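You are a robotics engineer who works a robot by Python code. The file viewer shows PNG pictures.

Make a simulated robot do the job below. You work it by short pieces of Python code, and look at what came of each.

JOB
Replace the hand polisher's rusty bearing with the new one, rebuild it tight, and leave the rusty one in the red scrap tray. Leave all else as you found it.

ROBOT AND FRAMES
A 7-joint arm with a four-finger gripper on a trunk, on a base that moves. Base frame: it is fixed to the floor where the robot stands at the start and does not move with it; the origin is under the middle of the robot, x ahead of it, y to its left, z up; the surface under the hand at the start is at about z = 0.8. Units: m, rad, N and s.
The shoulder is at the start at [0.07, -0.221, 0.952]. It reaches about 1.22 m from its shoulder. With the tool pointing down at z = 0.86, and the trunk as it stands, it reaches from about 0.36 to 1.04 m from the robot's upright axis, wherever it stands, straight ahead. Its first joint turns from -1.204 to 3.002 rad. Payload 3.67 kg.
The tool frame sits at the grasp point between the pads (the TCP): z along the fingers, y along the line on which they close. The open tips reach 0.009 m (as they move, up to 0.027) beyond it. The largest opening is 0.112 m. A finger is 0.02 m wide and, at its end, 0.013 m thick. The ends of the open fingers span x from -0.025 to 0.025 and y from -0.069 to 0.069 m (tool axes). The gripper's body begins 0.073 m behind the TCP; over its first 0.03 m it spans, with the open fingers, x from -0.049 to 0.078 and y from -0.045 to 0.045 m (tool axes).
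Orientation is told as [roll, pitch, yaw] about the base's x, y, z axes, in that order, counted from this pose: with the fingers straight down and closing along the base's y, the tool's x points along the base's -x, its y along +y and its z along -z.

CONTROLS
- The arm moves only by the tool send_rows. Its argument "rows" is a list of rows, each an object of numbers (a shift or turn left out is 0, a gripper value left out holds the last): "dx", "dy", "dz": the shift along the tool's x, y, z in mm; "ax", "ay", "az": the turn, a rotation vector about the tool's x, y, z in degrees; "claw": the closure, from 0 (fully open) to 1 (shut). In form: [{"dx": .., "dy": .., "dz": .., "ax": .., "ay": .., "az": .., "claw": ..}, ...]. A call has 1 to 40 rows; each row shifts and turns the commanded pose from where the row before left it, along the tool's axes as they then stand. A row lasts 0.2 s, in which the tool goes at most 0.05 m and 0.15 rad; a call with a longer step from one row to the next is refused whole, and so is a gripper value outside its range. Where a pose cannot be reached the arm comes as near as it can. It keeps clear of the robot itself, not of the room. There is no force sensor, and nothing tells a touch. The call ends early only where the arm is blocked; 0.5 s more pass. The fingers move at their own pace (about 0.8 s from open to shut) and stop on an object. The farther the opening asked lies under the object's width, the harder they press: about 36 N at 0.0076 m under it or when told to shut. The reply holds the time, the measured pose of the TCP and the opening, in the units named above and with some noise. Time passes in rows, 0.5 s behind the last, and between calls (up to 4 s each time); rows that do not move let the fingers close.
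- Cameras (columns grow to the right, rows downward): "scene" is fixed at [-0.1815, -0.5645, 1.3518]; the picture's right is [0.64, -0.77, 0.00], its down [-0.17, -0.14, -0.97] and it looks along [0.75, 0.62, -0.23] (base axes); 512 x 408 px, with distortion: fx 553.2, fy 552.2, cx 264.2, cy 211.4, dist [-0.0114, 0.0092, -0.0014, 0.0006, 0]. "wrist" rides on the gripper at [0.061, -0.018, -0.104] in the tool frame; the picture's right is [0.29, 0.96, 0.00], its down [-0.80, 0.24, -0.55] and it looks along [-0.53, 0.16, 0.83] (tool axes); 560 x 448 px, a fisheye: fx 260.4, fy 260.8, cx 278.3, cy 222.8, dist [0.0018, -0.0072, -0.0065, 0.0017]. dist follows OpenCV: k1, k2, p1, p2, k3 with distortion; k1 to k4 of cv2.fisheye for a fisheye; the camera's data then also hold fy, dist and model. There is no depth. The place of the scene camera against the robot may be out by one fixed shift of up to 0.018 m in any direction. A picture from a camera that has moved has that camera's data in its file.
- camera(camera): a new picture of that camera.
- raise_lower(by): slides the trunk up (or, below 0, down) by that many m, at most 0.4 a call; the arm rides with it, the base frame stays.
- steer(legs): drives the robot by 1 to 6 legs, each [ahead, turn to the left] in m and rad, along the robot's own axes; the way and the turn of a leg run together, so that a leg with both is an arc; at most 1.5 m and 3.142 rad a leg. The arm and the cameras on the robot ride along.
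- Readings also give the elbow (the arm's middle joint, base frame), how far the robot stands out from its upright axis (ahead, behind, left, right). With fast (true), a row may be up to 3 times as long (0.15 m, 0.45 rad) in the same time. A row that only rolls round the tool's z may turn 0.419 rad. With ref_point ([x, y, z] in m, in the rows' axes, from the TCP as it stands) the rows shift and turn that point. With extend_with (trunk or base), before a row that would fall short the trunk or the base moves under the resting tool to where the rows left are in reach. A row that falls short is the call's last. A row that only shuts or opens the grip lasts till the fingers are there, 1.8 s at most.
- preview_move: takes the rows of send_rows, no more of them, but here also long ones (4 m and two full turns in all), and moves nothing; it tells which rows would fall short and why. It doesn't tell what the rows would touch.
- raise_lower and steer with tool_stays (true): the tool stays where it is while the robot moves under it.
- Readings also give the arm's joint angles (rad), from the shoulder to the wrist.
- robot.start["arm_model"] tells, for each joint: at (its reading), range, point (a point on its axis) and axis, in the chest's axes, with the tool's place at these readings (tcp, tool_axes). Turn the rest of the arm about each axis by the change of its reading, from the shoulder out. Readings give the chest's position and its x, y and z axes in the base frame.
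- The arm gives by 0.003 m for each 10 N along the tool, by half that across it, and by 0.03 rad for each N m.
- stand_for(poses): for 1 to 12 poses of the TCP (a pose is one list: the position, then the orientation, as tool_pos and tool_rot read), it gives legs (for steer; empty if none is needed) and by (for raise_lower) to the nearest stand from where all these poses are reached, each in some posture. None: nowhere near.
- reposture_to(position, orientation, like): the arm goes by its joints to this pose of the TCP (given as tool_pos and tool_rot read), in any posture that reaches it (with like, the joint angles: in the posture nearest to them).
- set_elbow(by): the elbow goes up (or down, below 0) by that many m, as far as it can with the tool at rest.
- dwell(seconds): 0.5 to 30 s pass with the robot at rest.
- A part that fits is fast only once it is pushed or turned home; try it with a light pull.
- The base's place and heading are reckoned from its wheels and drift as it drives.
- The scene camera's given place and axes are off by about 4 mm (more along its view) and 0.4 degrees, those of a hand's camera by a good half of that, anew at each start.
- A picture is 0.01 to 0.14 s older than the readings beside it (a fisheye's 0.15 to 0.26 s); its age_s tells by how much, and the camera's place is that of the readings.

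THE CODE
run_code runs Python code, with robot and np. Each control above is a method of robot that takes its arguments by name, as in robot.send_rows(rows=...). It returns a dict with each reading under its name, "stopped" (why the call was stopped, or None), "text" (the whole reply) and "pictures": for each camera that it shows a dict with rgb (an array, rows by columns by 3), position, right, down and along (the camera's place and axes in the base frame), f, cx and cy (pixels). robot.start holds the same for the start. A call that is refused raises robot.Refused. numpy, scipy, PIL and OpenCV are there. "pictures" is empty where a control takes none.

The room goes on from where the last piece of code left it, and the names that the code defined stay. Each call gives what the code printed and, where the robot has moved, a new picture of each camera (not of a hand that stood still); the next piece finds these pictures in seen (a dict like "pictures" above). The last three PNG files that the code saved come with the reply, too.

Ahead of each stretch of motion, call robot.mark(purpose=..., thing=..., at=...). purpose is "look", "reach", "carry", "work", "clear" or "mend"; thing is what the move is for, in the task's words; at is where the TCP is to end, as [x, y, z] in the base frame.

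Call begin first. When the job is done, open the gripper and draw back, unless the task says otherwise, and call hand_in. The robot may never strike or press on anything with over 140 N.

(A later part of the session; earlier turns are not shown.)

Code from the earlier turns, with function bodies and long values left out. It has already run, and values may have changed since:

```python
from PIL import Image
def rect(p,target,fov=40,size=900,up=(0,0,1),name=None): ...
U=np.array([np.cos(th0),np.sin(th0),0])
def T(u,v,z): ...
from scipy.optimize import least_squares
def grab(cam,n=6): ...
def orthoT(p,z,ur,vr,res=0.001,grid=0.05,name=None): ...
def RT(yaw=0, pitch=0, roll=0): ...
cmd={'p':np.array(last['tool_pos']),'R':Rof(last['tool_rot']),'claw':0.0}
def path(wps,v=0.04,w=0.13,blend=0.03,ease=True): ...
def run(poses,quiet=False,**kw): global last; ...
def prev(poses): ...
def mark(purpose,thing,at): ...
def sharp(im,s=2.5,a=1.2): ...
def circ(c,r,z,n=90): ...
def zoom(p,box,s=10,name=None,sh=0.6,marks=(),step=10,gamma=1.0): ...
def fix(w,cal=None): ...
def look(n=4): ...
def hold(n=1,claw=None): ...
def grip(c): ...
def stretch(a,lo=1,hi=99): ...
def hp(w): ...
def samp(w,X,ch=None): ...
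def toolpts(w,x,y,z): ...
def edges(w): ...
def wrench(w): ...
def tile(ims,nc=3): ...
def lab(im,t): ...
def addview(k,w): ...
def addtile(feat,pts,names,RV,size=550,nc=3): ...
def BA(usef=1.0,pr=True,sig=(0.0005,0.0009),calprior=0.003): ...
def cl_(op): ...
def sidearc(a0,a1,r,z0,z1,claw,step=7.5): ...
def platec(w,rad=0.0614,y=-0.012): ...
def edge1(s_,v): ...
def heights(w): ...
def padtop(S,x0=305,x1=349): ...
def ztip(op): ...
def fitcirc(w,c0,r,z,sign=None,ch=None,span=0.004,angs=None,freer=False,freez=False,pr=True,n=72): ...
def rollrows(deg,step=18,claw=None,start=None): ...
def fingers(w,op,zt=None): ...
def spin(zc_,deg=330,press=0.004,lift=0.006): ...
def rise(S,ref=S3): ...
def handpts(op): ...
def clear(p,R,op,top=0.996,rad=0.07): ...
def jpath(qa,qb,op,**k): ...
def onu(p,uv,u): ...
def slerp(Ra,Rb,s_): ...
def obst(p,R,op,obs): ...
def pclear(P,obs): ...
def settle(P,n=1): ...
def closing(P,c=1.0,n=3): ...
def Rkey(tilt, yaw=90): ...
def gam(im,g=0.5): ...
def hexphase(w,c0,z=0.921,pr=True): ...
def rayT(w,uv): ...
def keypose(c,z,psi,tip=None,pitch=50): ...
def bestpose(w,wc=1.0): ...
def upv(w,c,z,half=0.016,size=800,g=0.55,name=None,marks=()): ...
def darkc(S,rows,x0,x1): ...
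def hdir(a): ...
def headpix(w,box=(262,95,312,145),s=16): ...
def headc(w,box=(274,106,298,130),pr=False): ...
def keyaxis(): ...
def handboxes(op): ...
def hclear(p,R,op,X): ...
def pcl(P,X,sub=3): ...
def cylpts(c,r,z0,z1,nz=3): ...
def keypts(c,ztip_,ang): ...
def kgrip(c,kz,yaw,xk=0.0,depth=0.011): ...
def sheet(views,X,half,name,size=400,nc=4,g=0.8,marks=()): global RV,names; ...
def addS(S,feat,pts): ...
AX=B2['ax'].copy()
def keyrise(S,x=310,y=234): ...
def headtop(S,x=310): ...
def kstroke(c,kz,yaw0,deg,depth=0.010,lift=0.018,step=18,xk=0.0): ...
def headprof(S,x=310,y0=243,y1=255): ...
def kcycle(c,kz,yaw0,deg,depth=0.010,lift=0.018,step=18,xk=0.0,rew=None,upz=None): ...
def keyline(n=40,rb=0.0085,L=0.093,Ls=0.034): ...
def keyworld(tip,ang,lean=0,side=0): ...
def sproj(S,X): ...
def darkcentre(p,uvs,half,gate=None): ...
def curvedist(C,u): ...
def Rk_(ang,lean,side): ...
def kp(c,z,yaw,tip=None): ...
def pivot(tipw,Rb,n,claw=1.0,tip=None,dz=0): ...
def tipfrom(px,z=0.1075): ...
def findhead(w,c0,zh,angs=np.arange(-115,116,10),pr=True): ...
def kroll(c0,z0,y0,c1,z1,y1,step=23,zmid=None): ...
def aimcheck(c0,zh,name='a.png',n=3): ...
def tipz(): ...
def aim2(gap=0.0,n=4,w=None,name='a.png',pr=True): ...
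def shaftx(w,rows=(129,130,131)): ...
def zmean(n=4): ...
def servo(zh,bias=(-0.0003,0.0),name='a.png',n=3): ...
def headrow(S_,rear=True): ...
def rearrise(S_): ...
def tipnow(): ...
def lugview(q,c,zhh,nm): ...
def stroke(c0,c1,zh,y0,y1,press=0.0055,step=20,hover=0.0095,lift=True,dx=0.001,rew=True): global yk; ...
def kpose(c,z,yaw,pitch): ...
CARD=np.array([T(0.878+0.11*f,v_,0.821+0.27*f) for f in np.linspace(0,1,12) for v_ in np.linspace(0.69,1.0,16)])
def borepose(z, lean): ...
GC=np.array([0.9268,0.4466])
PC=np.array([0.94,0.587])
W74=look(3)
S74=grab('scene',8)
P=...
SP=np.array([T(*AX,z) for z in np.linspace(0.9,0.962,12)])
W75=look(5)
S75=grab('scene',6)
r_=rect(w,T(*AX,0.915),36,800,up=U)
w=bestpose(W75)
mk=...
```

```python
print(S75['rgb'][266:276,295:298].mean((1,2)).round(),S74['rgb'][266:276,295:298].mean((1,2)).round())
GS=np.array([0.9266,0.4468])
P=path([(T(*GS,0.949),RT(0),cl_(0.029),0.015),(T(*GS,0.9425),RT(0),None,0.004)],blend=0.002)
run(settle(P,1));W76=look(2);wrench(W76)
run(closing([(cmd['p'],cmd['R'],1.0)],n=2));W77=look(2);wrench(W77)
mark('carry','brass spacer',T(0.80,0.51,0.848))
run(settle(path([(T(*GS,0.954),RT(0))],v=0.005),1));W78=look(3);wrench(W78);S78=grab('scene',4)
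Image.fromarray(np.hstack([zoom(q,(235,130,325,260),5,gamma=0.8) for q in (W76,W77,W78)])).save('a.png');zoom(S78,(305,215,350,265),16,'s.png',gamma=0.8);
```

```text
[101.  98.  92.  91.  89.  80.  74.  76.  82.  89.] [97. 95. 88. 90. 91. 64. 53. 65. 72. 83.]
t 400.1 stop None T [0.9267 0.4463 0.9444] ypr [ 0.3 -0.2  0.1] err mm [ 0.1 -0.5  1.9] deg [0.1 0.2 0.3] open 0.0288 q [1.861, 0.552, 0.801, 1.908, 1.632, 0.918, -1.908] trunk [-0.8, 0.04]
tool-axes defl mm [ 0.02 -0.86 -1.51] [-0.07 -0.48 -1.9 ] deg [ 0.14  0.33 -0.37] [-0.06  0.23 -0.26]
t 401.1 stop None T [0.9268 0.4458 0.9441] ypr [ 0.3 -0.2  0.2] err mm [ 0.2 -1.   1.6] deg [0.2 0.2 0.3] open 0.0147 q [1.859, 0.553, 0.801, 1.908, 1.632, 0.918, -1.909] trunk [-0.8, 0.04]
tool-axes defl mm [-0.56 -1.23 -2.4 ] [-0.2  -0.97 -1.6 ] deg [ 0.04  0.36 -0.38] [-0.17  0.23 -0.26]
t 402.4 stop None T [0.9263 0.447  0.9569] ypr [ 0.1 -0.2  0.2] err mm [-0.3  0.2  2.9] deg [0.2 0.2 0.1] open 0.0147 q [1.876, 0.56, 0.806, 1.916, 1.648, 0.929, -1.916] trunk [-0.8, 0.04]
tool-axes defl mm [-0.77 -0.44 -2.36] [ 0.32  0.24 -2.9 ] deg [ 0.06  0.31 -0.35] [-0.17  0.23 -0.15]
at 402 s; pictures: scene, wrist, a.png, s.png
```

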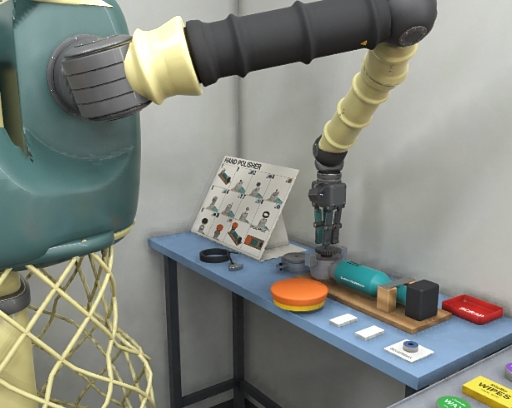

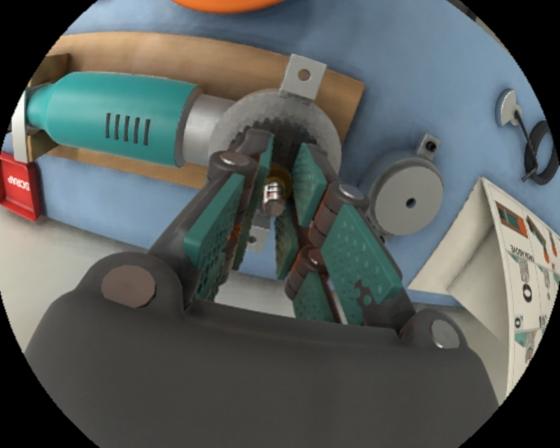

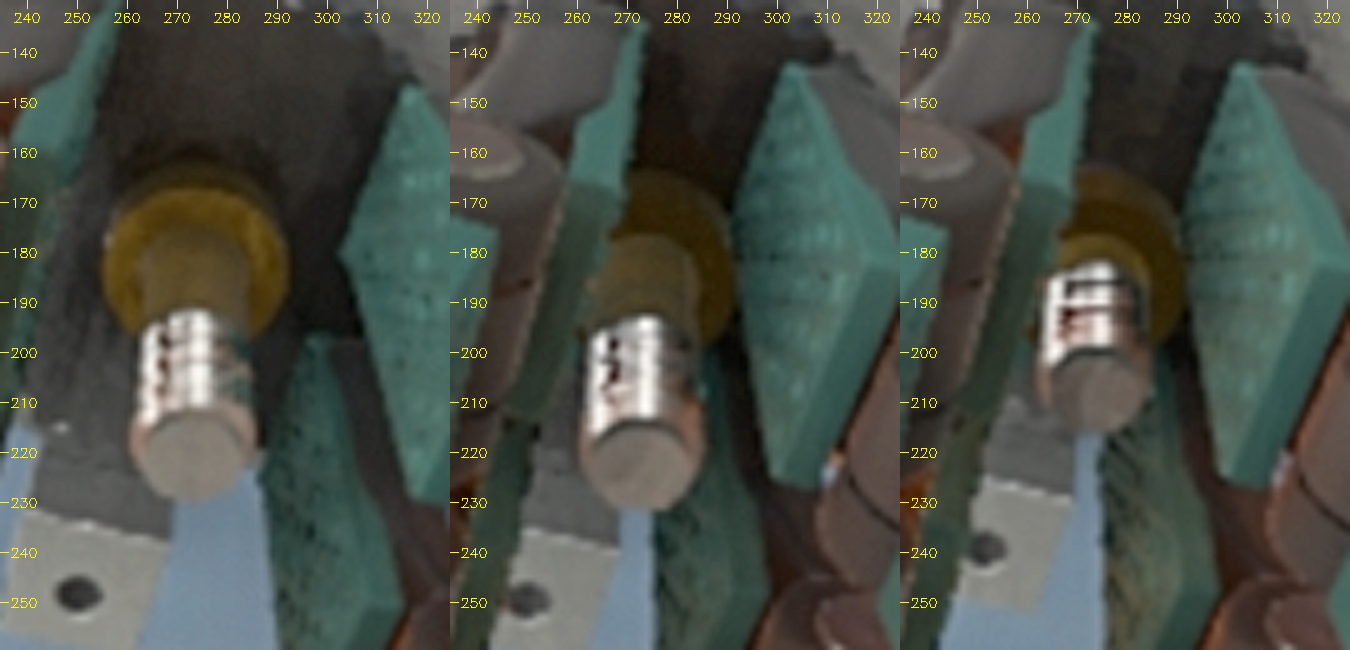

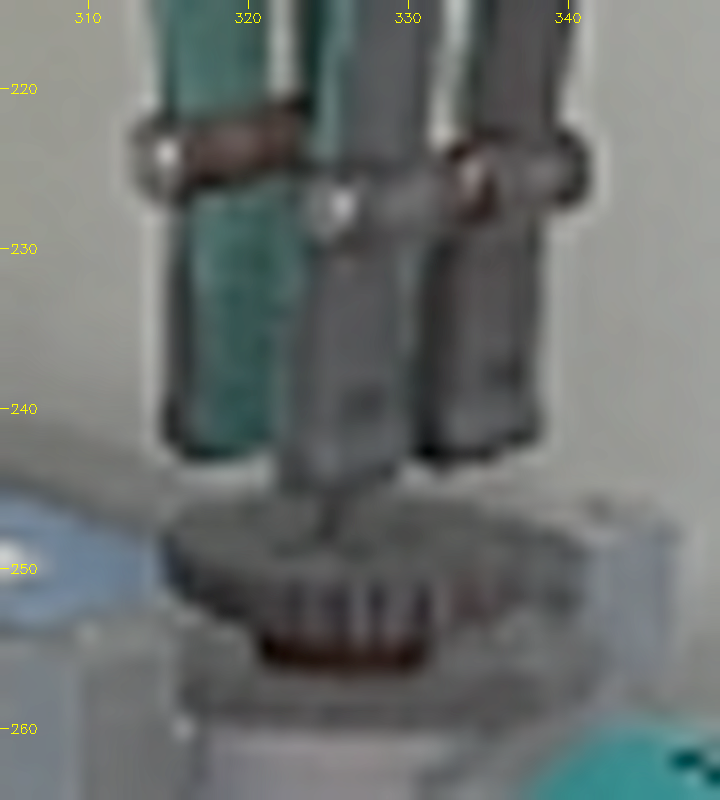

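```python
PS=np.array([0.80,0.50])
run(path([(T(*GS,0.995),RT(0))],v=0.018),quiet=True);W79=look(3)
P=path([(T(0.90,0.457,1.003),RT(0)),(T(0.812,0.495,0.955),RT(0)),(T(*PS,0.90),RT(0)),(T(*PS,0.857),RT(0)),(T(*PS,0.8472),RT(0),None,0.005)],v=0.042,blend=0.02)
run(settle(P,1));W80=look(3);wrench(W80)
Image.fromarray(np.hstack([zoom(q,(235,130,325,260),6,gamma=0.8) for q in (W79,W80)])).save('a.png')
```

```text
t 405.5 stop None T [0.8001 0.4991 0.8485] ypr [ 0.1 -0.2  0.2] err mm [ 0.1 -0.9  1.3] deg [0.2 0.2 0.1] open 0.0147 q [1.726, 0.443, 0.738, 2.072, 1.295, 0.836, -1.473] trunk [-0.8, 0.04]
tool-axes defl mm [ 0.31 -1.51 -1.23] [-0.12 -0.91 -1.3 ] deg [ 0.07  0.33 -0.42] [-0.17  0.23 -0.15]
at 406 s; pictures: scene, wrist, a.png
```

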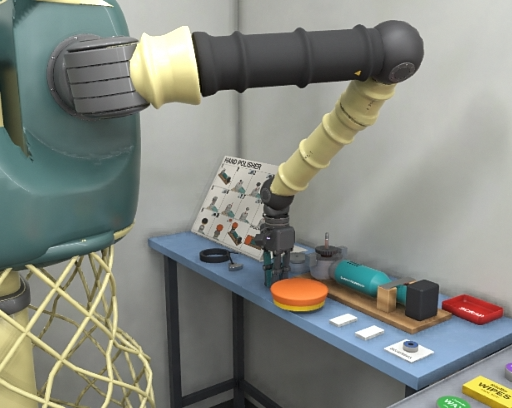

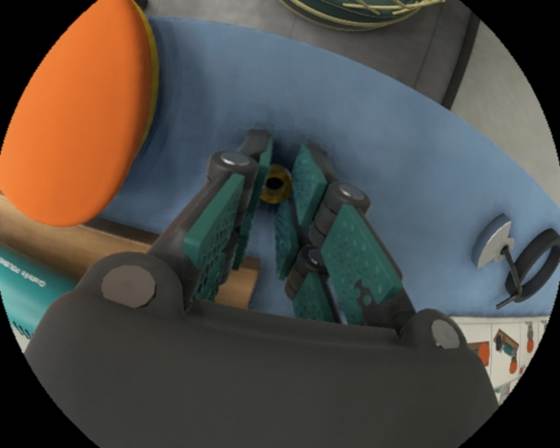

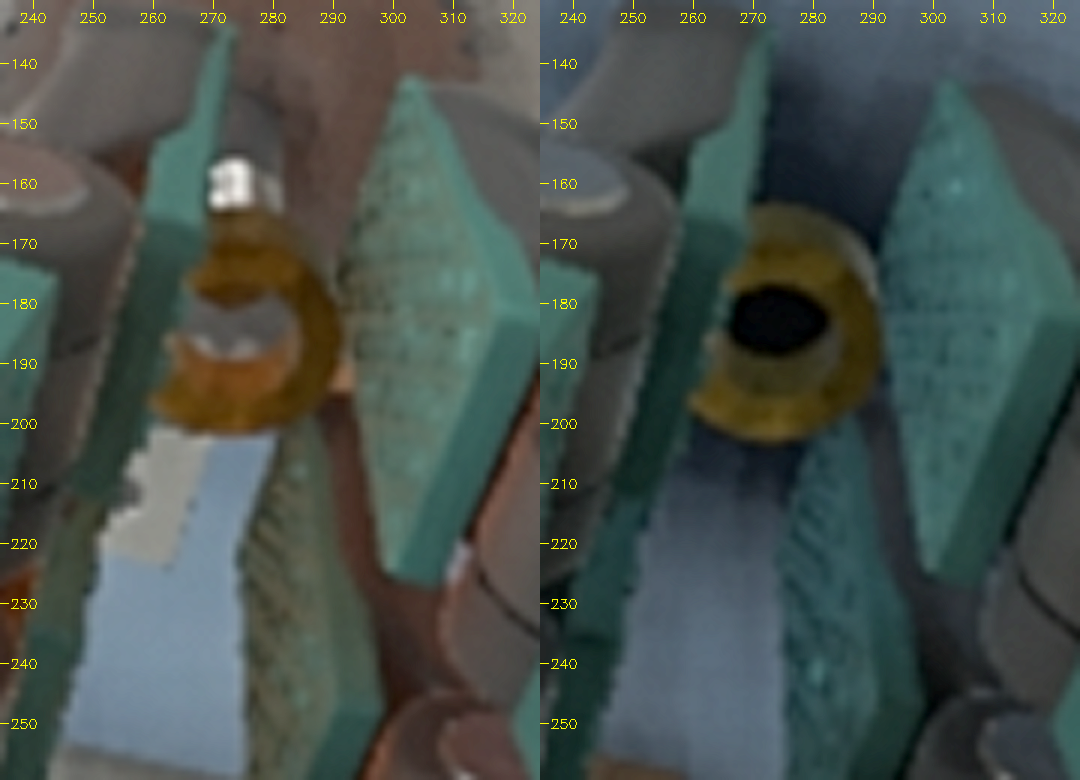

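```python
SPARK=cmd['p'].copy()
mark('clear','brass spacer',T(*PS,0.90))
run([(cmd['p']+[0,0,0.0008],cmd['R'],cl_(0.029))]*2,quiet=True)
mark('reach','gear',T(*GS,0.9323))
P=path([(T(*PS,0.88),RT(0),None,0.025),(T(0.815,0.494,0.955),RT(0),cl_(0.06)),(T(0.90,0.455,0.995),RT(0),cl_(0.08)),(T(*GS,0.958),RT(0),cl_(0.08),0.025)],v=0.045,blend=0.02)
print(pcl(P,SP))
run(settle(P,2));W81=look(5);w=bestpose(W81)
g_=fitcirc(w,AX,0.031,0.917,span=0.004,freer=True,n=120);a=fitcirc(w,AX,0.0045,0.959,span=0.002,freer=True)
orthoT(w,0.917,(0.86,1.0),(0.38,0.52),res=0.0002,grid=0.02,name='b.png');
```

```text
[78, 77, 75, 79, 48, 27, 27, 34, 36]
t 408.6 stop None T [0.9262 0.4448 0.9601] ypr [ 0.1 -0.2  0.2] err mm [-0.4 -2.   2.1] deg [0.2 0.2 0.1] open 0.0798 q [1.887, 0.56, 0.801, 1.92, 1.653, 0.927, -1.918] trunk [-0.8, 0.04]
centre [0.9245 0.4462] r 0.0294 z 0.917 mad 0.66 119
centre [0.9246 0.4461] r 0.0044 z 0.959 mad 0.11 72
at 409 s; pictures: scene, wrist, b.png
```

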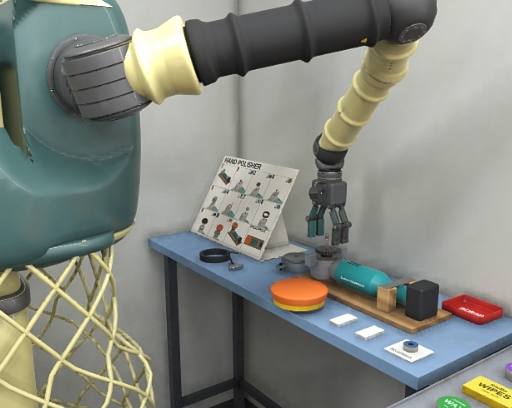

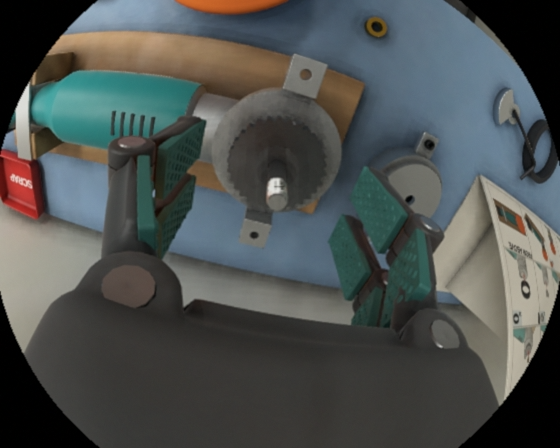

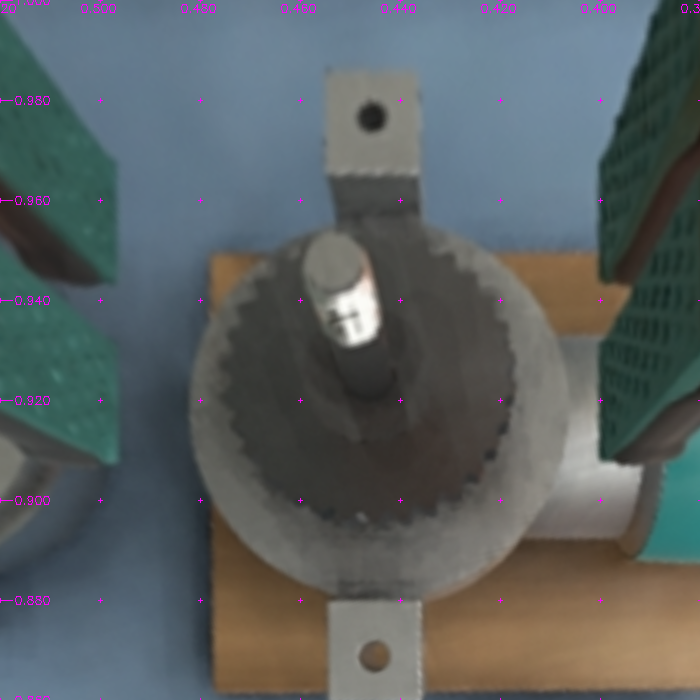

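```python
GG=np.array([0.9262,0.4466])
P=closing(path([(T(*GG,0.932),RT(0),cl_(0.074))],v=0.016),n=3)
run(P);W82=look(2);wrench(W82);S82=grab('scene',3)
PG=np.array([0.80,0.585]);mark('carry','gear',T(*PG,0.847))
run(settle(path([(T(*GG,0.945),RT(0))],v=0.006),1));W83=look(3);wrench(W83);S83=grab('scene',4)
Image.fromarray(np.hstack([zoom(q,(195,100,355,260),4,gamma=0.7) for q in (W82,W83)])).save('a.png')
Image.fromarray(np.hstack([zoom(q,(305,220,350,265),13,gamma=0.8) for q in (S82,S83)])).save('s.png')
```

```text
t 410.5 stop None T [0.9269 0.4453 0.9346] ypr [ 0.4 -0.3  0.5] err mm [ 0.7 -1.3  2.6] deg [0.5 0.3 0.4] open 0.0571 q [1.852, 0.55, 0.789, 1.901, 1.627, 0.897, -1.909] trunk [-0.8, 0.04]
tool-axes defl mm [-1.9  -1.59 -3.39] [-0.72 -1.25 -2.6 ] deg [-0.28  0.29 -0.38] [-0.46  0.29 -0.43]
t 411.6 stop None T [0.926  0.4453 0.9464] ypr [ 0.2 -0.3  0.3] err mm [-0.2 -1.3  1.4] deg [0.3 0.3 0.2] open 0.0571 q [1.868, 0.553, 0.794, 1.911, 1.639, 0.909, -1.911] trunk [-0.8, 0.04]
tool-axes defl mm [-0.51 -2.07 -1.29] [ 0.2  -1.28 -1.4 ] deg [-0.11  0.24 -0.27] [-0.29  0.29 -0.2 ]
at 412 s; pictures: scene, wrist, a.png, s.png
```

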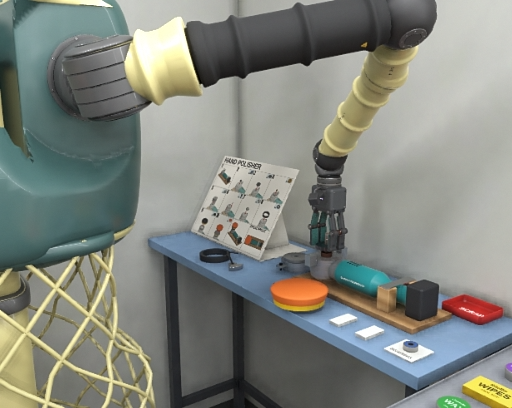

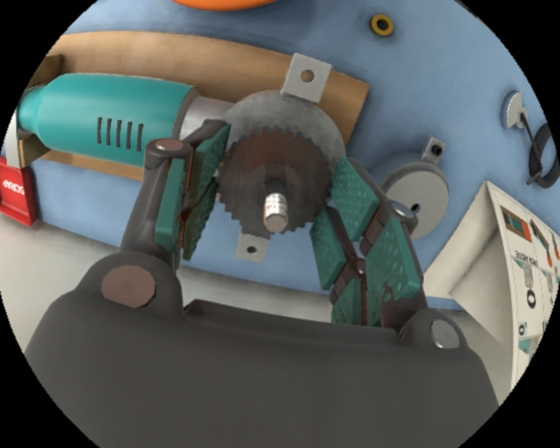

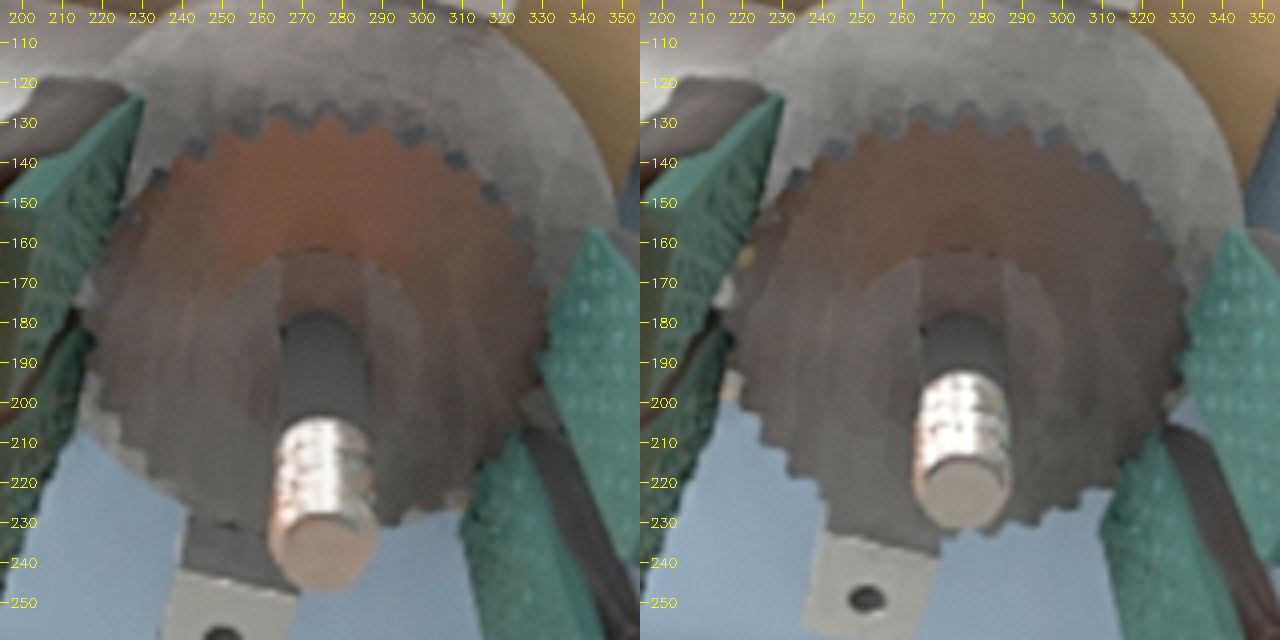

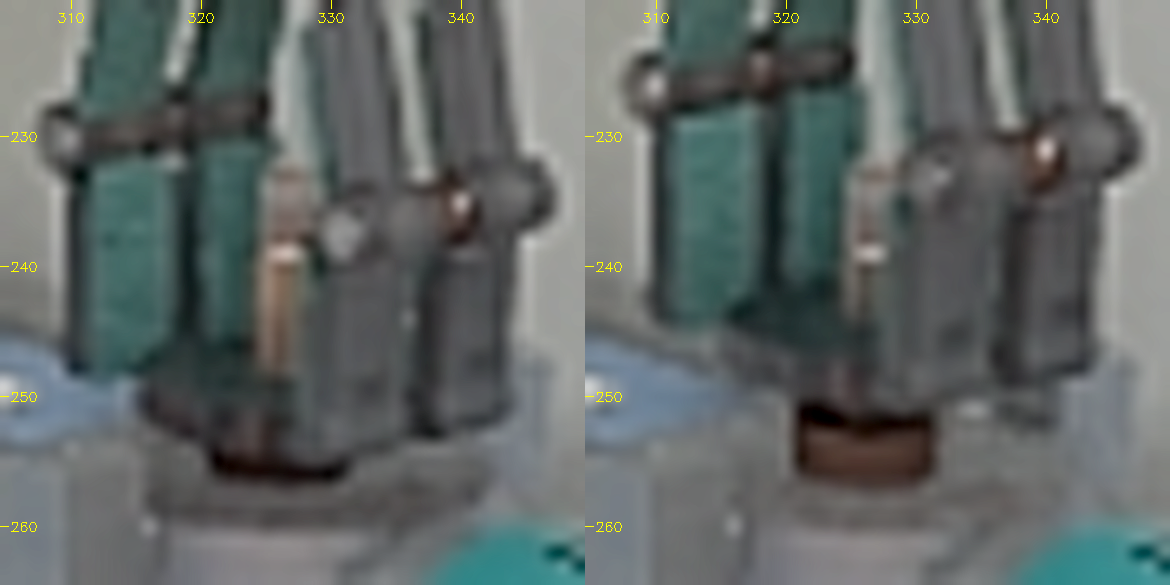

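```python
run(path([(T(*GG,0.997),RT(0))],v=0.018),quiet=True);W84=look(3);S84=grab('scene',6)
P=path([(T(0.90,0.47,1.003),RT(0)),(T(0.812,0.572,0.955),RT(0)),(T(*PG,0.90),RT(0)),(T(*PG,0.858),RT(0)),(T(*PG,0.8478),RT(0),None,0.005)],v=0.045,blend=0.02)
run(settle(P,1));W85=look(3);wrench(W85);S85=grab('scene',8)
Image.fromarray(np.hstack([zoom(q,(195,100,355,260),4,gamma=0.7) for q in (W84,W85)])).save('a.png')
mk=list(sproj(S85,circ(AX,0.015,0.897,16)))+list(sproj(S85,circ(AX,0.015,0.907,16)))
Image.fromarray(np.hstack([zoom(S85,(312,228,342,264),20,gamma=0.8,marks=mk),zoom(S85,(235,250,275,286),20,gamma=0.8,marks=list(sproj(S85,circ(PG,0.03,0.821,24))))])).save('s.png')
```

```text
t 415.3 stop None T [0.8007 0.584  0.8498] ypr [ 0.3 -0.1  0.2] err mm [ 0.7 -1.   2. ] deg [0.2 0.1 0.3] open 0.0571 q [1.709, 0.279, 0.789, 2.002, 1.356, 0.841, -1.395] trunk [-0.8, 0.04]
tool-axes defl mm [-2.15 -1.4  -2.16] [-0.67 -1.04 -2.  ] deg [ 0.11  0.2  -0.41] [-0.17  0.06 -0.32]
at 415 s; pictures: scene, wrist, a.png, s.png
```

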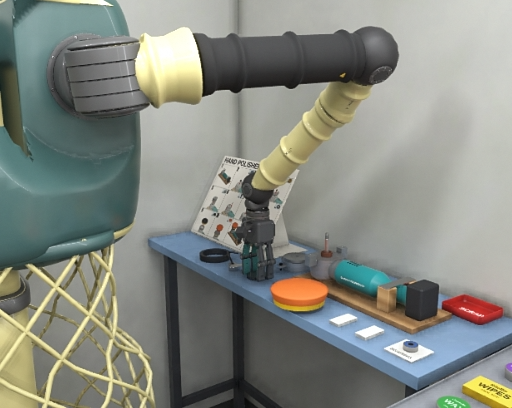

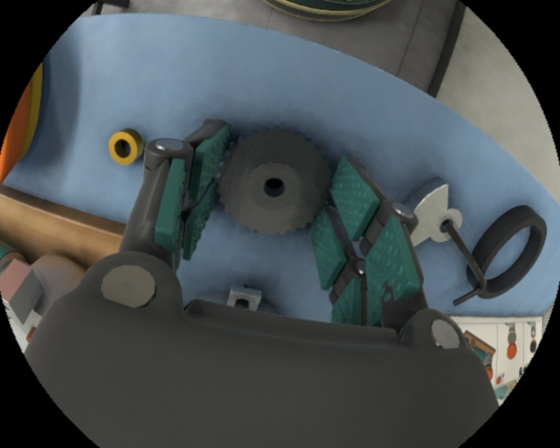

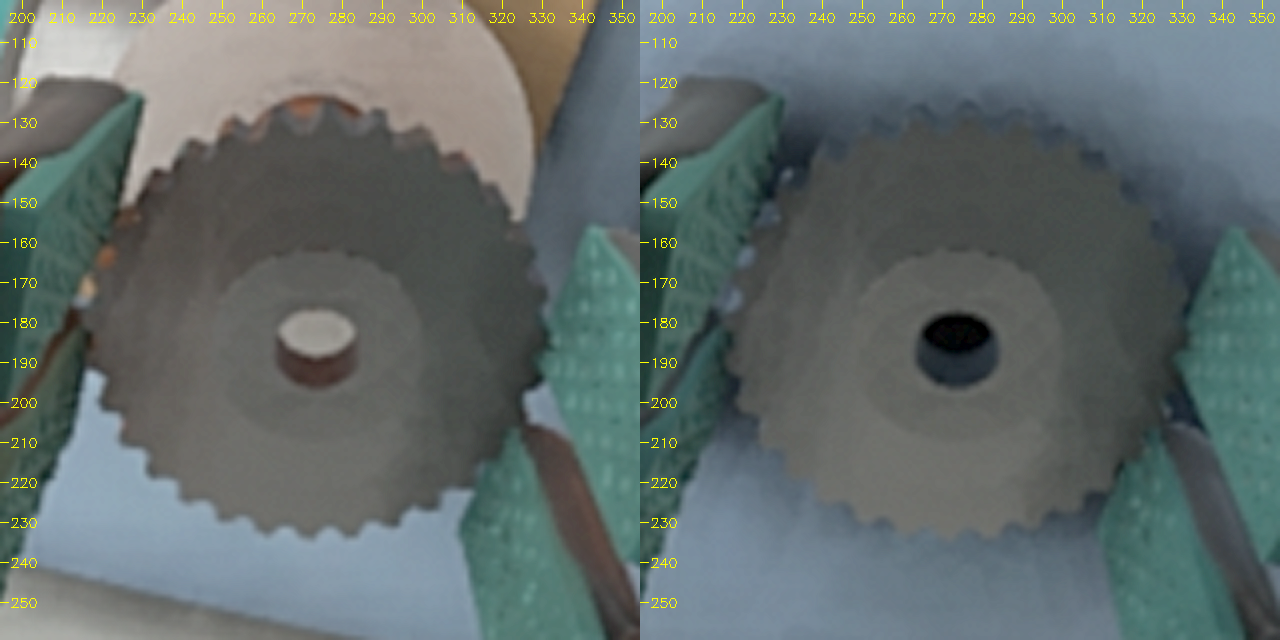

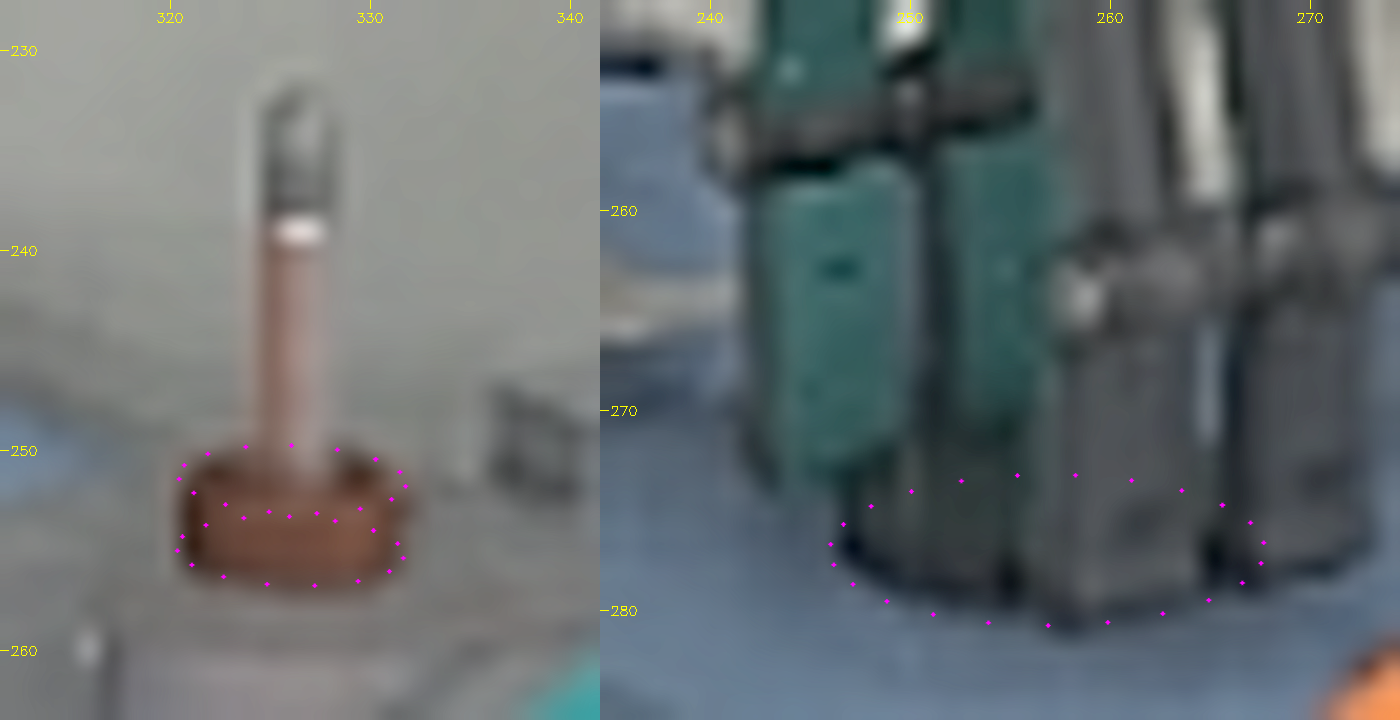

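```python
ims=[]
for nm in ('W73','W81','W61','W41'):
    q=globals()[nm];q=fix(q) if nm=='W41' else q
    ims.append(lab(orthoT(q,0.835,(0.72,1.14),(-0.02,0.25),res=0.0007,grid=0.05),nm))
Image.fromarray(np.hstack(ims[:3])).save('a.png')
zoom(S85,(375,270,512,375),8,'s.png',gamma=0.8,marks=[sproj(S85,T(u_,v_,0.821)) for u_ in (0.8,0.9,1.0,1.1) for v_ in (0,0.1,0.2)]);
```

```text
at 415 s; pictures: a.png, s.png
```

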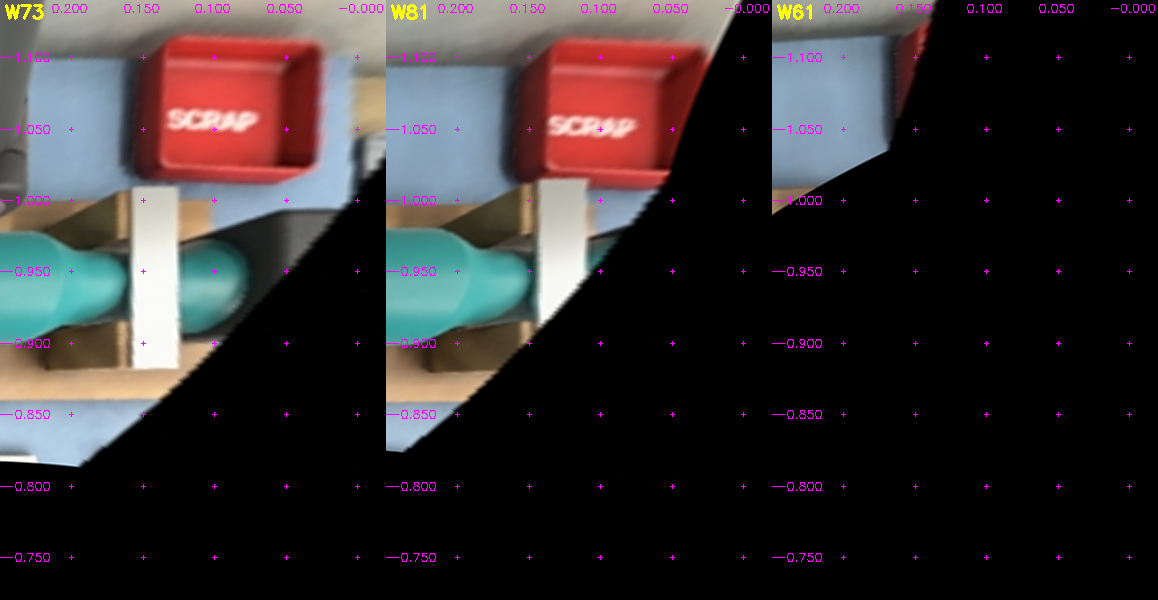

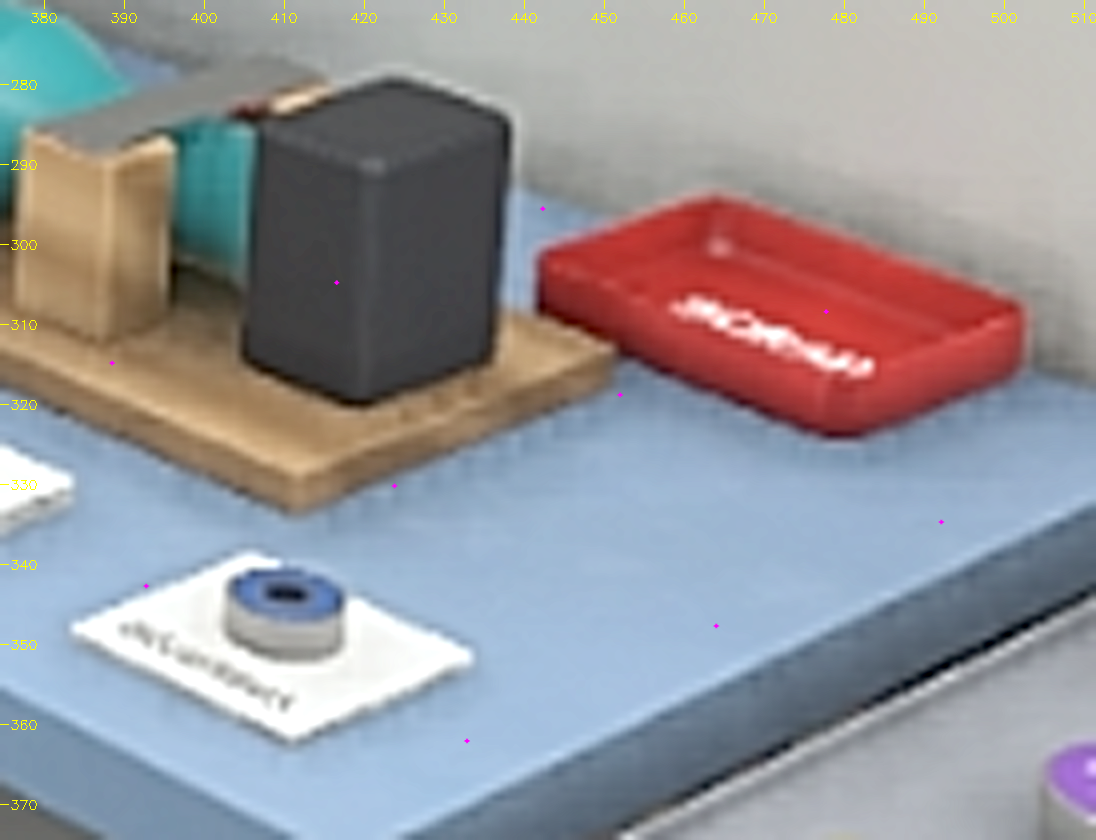

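```python
def sonz(S_,px,z):
    s=least_squares(lambda x:sproj(S_,T(x[0],x[1],z))-px,[0.9,0.2]);return s.x
for nm,px,z in (('tray rim',(442,302),0.839),('',(464,294),0.839),('',(502.5,308),0.839),('',(480,317.5),0.839),('tray bottom near',(479.5,324.3),0.821),('batt near',(419.5,320.3),0.833),('batt left',(405,314),0.833),('batt right',(436,314.5),0.833),('board corner',(411.5,334),0.821),('board corner top',(411.5,328.8),0.833),('board far',(451.5,313),0.833),('new bearing',(410.3,343.6),0.832),('card',(411,362),0.822),('',(383.5,348),0.822),('',(433.5,351.5),0.822)):
    print(nm,sonz(S85,np.array(px,float),z).round(4))
bn=sonz(S85,np.array((419.5,320.3)),0.833);print([(z,sproj(S85,T(*bn,z)).round(1)) for z in (0.90,0.905,0.91)])
```

```text
tray rim [1.0269 0.1484]
 [1.1129 0.148 ]
 [1.1096 0.0442]
 [1.0208 0.0442]
tray bottom near [1.0245 0.046 ]
batt near [0.9118 0.1218]
batt left [0.9126 0.1631]
batt right [0.9672 0.1199]
board corner [0.8636 0.1035]
board corner top [0.8631 0.1041]
board far [1.0027 0.1043]
new bearing [0.8083 0.0621]
card [0.7647 0.0237]
 [0.7653 0.094 ]
 [0.8348 0.025 ]
[(0.9, array([421.5, 291.9])), (0.905, array([421.7, 289.8])), (0.91, array([421.8, 287.6]))]
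at 415 s; pictures: none, as the robot has not moved
```

```python
GPARK=cmd['p'].copy()
mark('clear','gear',T(*PG,0.90))
run([(cmd['p']-[0,0,0.0005],cmd['R'],cl_(0.074))]*2,quiet=True)
mark('reach','rusty bearing',T(*GG,0.9255))
P=path([(T(*PG,0.88),RT(0),None,0.025),(T(0.815,0.57,0.955),RT(0),cl_(0.065)),(T(0.905,0.465,1.003),RT(0),cl_(0.05)),(T(*GG,0.985),RT(0),cl_(0.046)),(T(*GG,0.95),RT(0),cl_(0.044),0.025)],v=0.045,blend=0.015)
print(pcl(P,SP))
run(settle(P,2));W86=look(5);w=bestpose(W86)
g_=fitcirc(w,AX,0.015,0.906,span=0.003,freer=True,angs=np.r_[-100:101:5]);a=fitcirc(w,AX,0.0045,0.959,span=0.002,freer=True)
zoom(W86,(215,95,335,250),6,'a.png',gamma=0.8);
```

```text
[122, 120, 115, 99, 66, 31, 12, 9, 20, 21]
t 419.3 stop None T [0.9265 0.4474 0.9527] ypr [ 0.3 -0.5 -0. ] err mm [0.3 0.8 2.7] deg [-0.   0.5  0.3] open 0.0444 q [1.878, 0.55, 0.796, 1.911, 1.651, 0.918, -1.916] trunk [-0.8, 0.04]
centre [0.9277 0.4459] r 0.0137 z 0.906 mad 0.22 39
centre [0.9263 0.4471] r 0.0046 z 0.959 mad 0.11 59
at 419 s; pictures: scene, wrist, a.png
```

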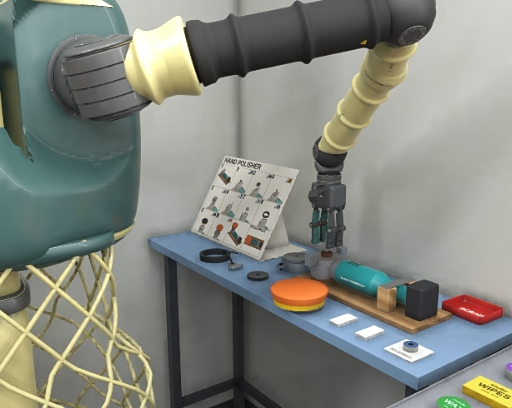

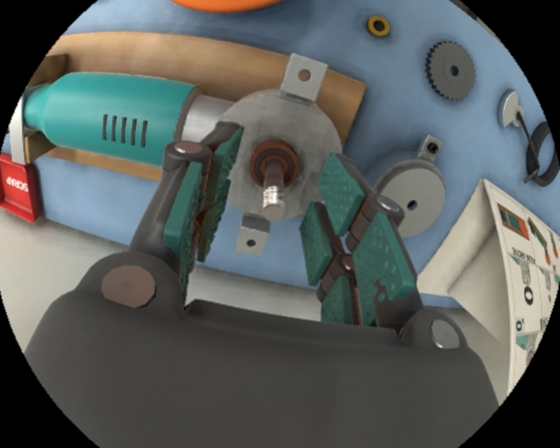

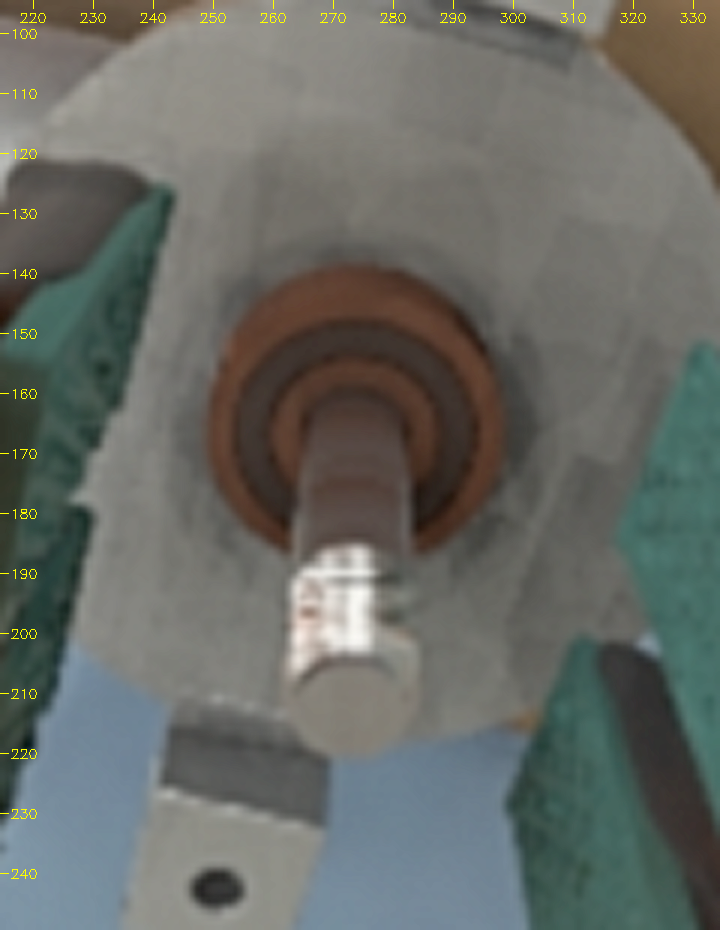

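```python
GB=np.array([0.9263,0.4463])
P=closing(path([(T(*GB,0.931),RT(0),cl_(0.041),0.016),(T(*GB,0.9238),RT(0),None,0.006)],blend=0.002),n=3)
run(P);W87=look(2);wrench(W87)
mark('work','rusty bearing',T(*GB,0.937))
run(settle(path([(T(*GB,0.937),RT(0))],v=0.005),1));W88=look(3);wrench(W88);S88=grab('scene',4)
Image.fromarray(np.hstack([zoom(q,(215,110,335,260),5,gamma=0.7) for q in (W87,W88)])).save('a.png')
zoom(S88,(305,220,350,265),13,'s.png',gamma=0.8);
```

```text
t 421.8 stop None T [0.9249 0.4456 0.9279] ypr [ 0.3 -0.5  0.1] err mm [-1.4 -0.7  4.1] deg [0.1 0.5 0.3] open 0.0275 q [1.845, 0.539, 0.782, 1.895, 1.621, 0.892, -1.902] trunk [-0.8, 0.04]
tool-axes defl mm [-0.95 -0.81 -4.84] [ 1.39 -0.74 -4.1 ] deg [ 0.1   0.31 -0.4 ] [-0.11  0.46 -0.32]
t 423.0 stop None T [0.9264 0.4465 0.939 ] ypr [ 0.3 -0.5  0.1] err mm [0.1 0.2 2. ] deg [0.1 0.5 0.3] open 0.0275 q [1.861, 0.545, 0.787, 1.902, 1.637, 0.904, -1.911] trunk [-0.8, 0.04]
tool-axes defl mm [-0.54 -0.81 -3.18] [-0.13  0.16 -2.  ] deg [ 0.07  0.38 -0.32] [-0.11  0.46 -0.32]
at 423 s; pictures: scene, wrist, a.png, s.png
```

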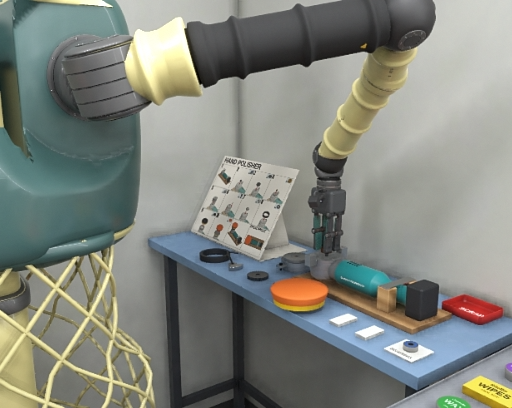

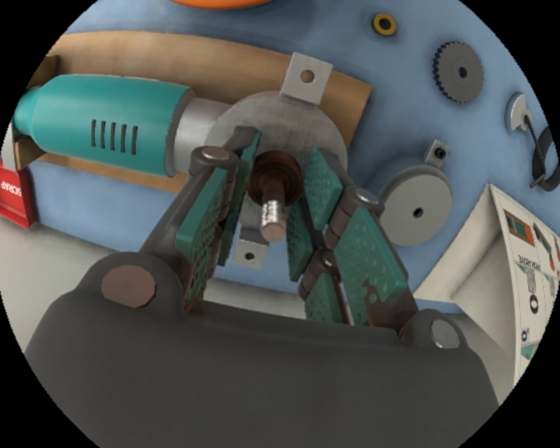

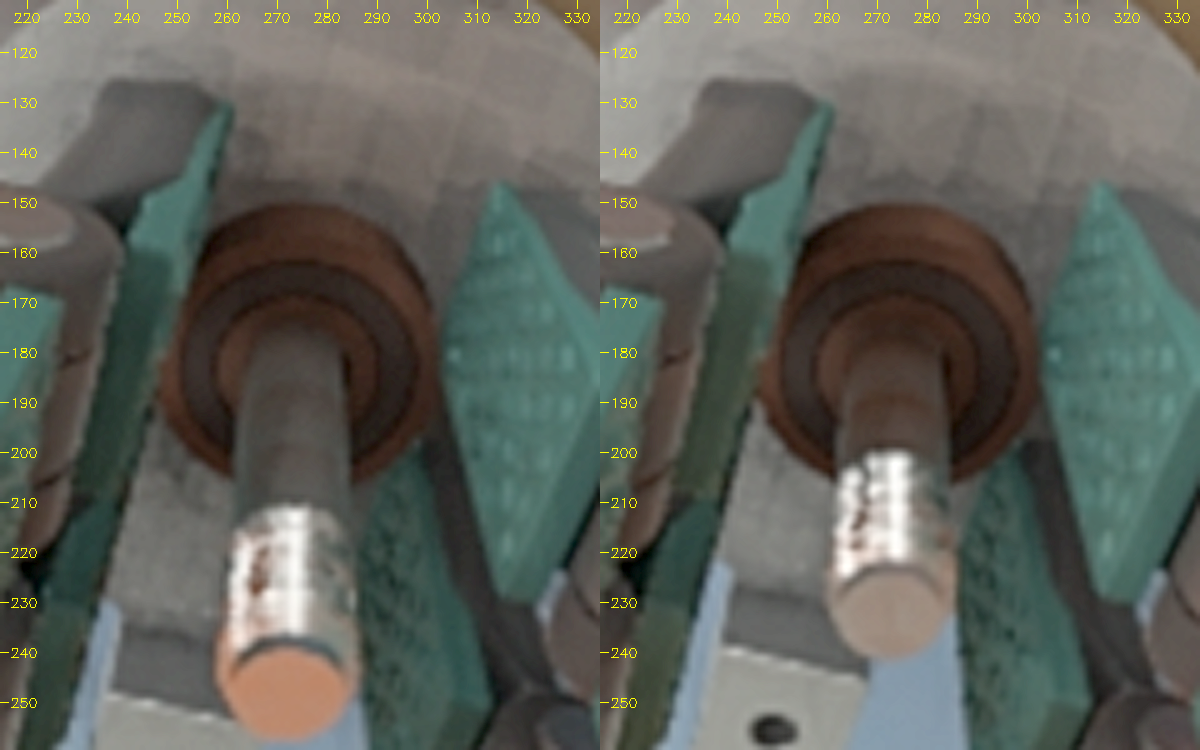

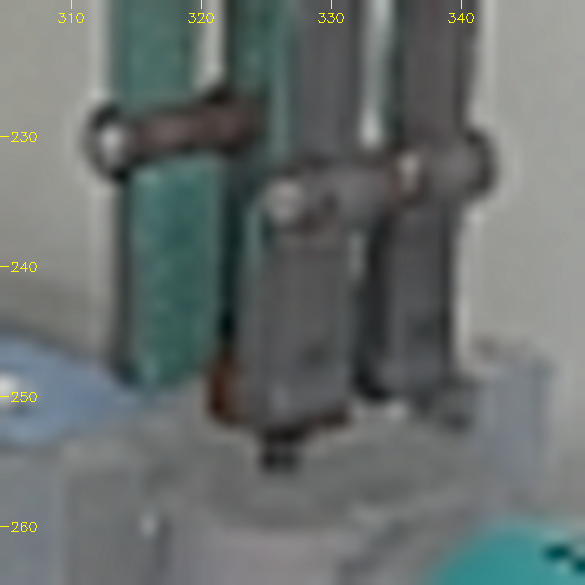

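```python
TR=np.array([1.051,0.09])
mark('carry','rusty bearing',T(*TR,0.856))
run(path([(T(*GB,0.998),RT(0))],v=0.02),quiet=True);W89=look(3)
BAT=np.array([T(u_,v_,z) for u_ in np.linspace(0.9,0.967,6) for v_ in np.linspace(0.118,0.165,5) for z in (0.87,0.906)]+[T(u_,v_,0.906) for u_ in np.linspace(0.88,0.98,8) for v_ in np.linspace(0.17,0.39,12)])
WL=np.array([T(1.11,v_,z) for v_ in np.linspace(-0.05,0.5,30) for z in np.linspace(0.83,1.3,25)])
P=path([(T(0.94,0.41,1.003),RT(0)),(T(1.03,0.15,0.975),RT(0,7)),(T(1.048,0.093,0.94),RT(0,8)),(T(*TR,0.89),RT(0,8),None,0.03)],v=0.047,blend=0.03)
Pd=P+[(T(*TR,0.855),RT(0,8),cl_(0.04))]
print(pcl(Pd,BAT),pcl(Pd,WL));r=prev(Pd[:-1])
if 'every row' in r['text']:
    run(settle(P,2));W90=look(4);S90=grab('scene',3)
    orthoT(W90,0.839,(0.96,1.14),(0.0,0.2),res=0.0003,grid=0.02,name='b.png')
```

```text
[73, 69, 64, 58, 53, 48, 47, 45, 54, 55, 54, 30] [127, 112, 99, 85, 71, 58, 45, 33, 25, 22, 21, 21]
every row is in reach
t 427.3 stop None T [1.0526 0.0876 0.8908] ypr [-0.   7.7  0.2] err mm [ 1.6 -2.4  0.8] deg [0.2 0.3 0. ] open 0.0275 q [1.789, 0.913, 0.721, 1.501, 1.716, 0.792, -2.637] trunk [-0.8, 0.04]
at 427 s; pictures: scene, wrist, b.png
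```

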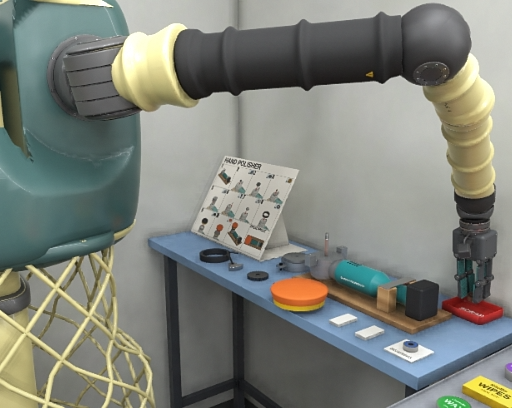

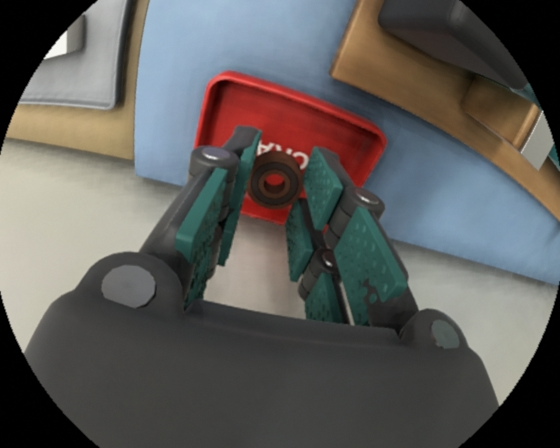

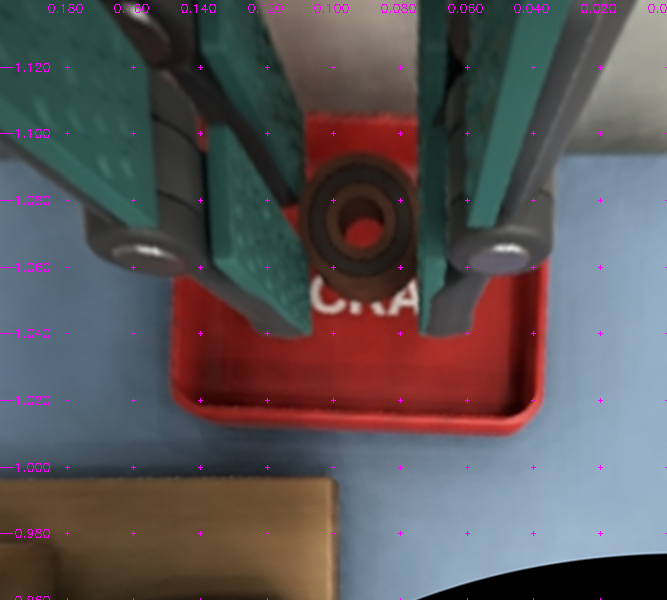

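```python
P=path([(T(*TR,0.863),RT(0,8),None,0.016),(T(*TR,0.8553),RT(0,8),None,0.005)],blend=0.002)
run(settle(P,1));w=look(2);wrench(w)
mark('clear','rusty bearing',T(*TR,0.91))
run([(cmd['p'],cmd['R'],cl_(0.04))]*2,quiet=True)
NB=np.array([0.80,0.062])
mark('reach','new bearing',T(*NB,0.85))
P=path([(T(1.048,0.089,0.89),RT(0,8),None,0.025),(T(1.02,0.07,0.955),RT(0,7),cl_(0.046)),(T(0.85,0.055,0.945),RT(0,1)),(T(*NB,0.885),RT(0),cl_(0.046),0.03)],v=0.045,blend=0.025)
print(pcl(P,BAT),pcl(P,WL));r=prev(P)
if 'every row' in r['text']:
    run(settle(P,2));W91=look(5);S91=grab('scene',4);w=bestpose(W91)
    zoom(S91,(430,275,512,335),10,'s.png',gamma=0.8)
    orthoT(w,0.832,(0.74,0.86),(0.0,0.12),res=0.0002,grid=0.02,name='b.png')
```

```text
t 428.5 stop None T [1.0521 0.0913 0.8595] ypr [0.2 7.8 0.3] err mm [1.1 1.3 4.2] deg [0.3 0.2 0.2] open 0.0275 q [1.735, 0.89, 0.723, 1.468, 1.712, 0.75, -2.634] trunk [-0.8, 0.04]
tool-axes defl mm [-2.28  1.31 -3.8 ] [-1.72  1.31 -4.  ] deg [-0.15  0.17 -0.18] [-0.31  0.15 -0.2 ]
[33, 44, 41, 27, 22, 24, 26, 27, 42, 56, 68] [22, 24, 30, 48, 76, 116, 156, 194, 222, 240, 255]
every row is in reach
t 432.2 stop None T [0.8007 0.0581 0.8871] ypr [ 0.3 -0.   0.1] err mm [ 0.7 -3.9  2.1] deg [0.1 0.  0.3] open 0.0466 q [2.023, 1.323, 0.518, 1.99, 1.405, 0.969, -2.484] trunk [-0.8, 0.04]
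at 432 s; pictures: scene, wrist, s.png, b.png
```

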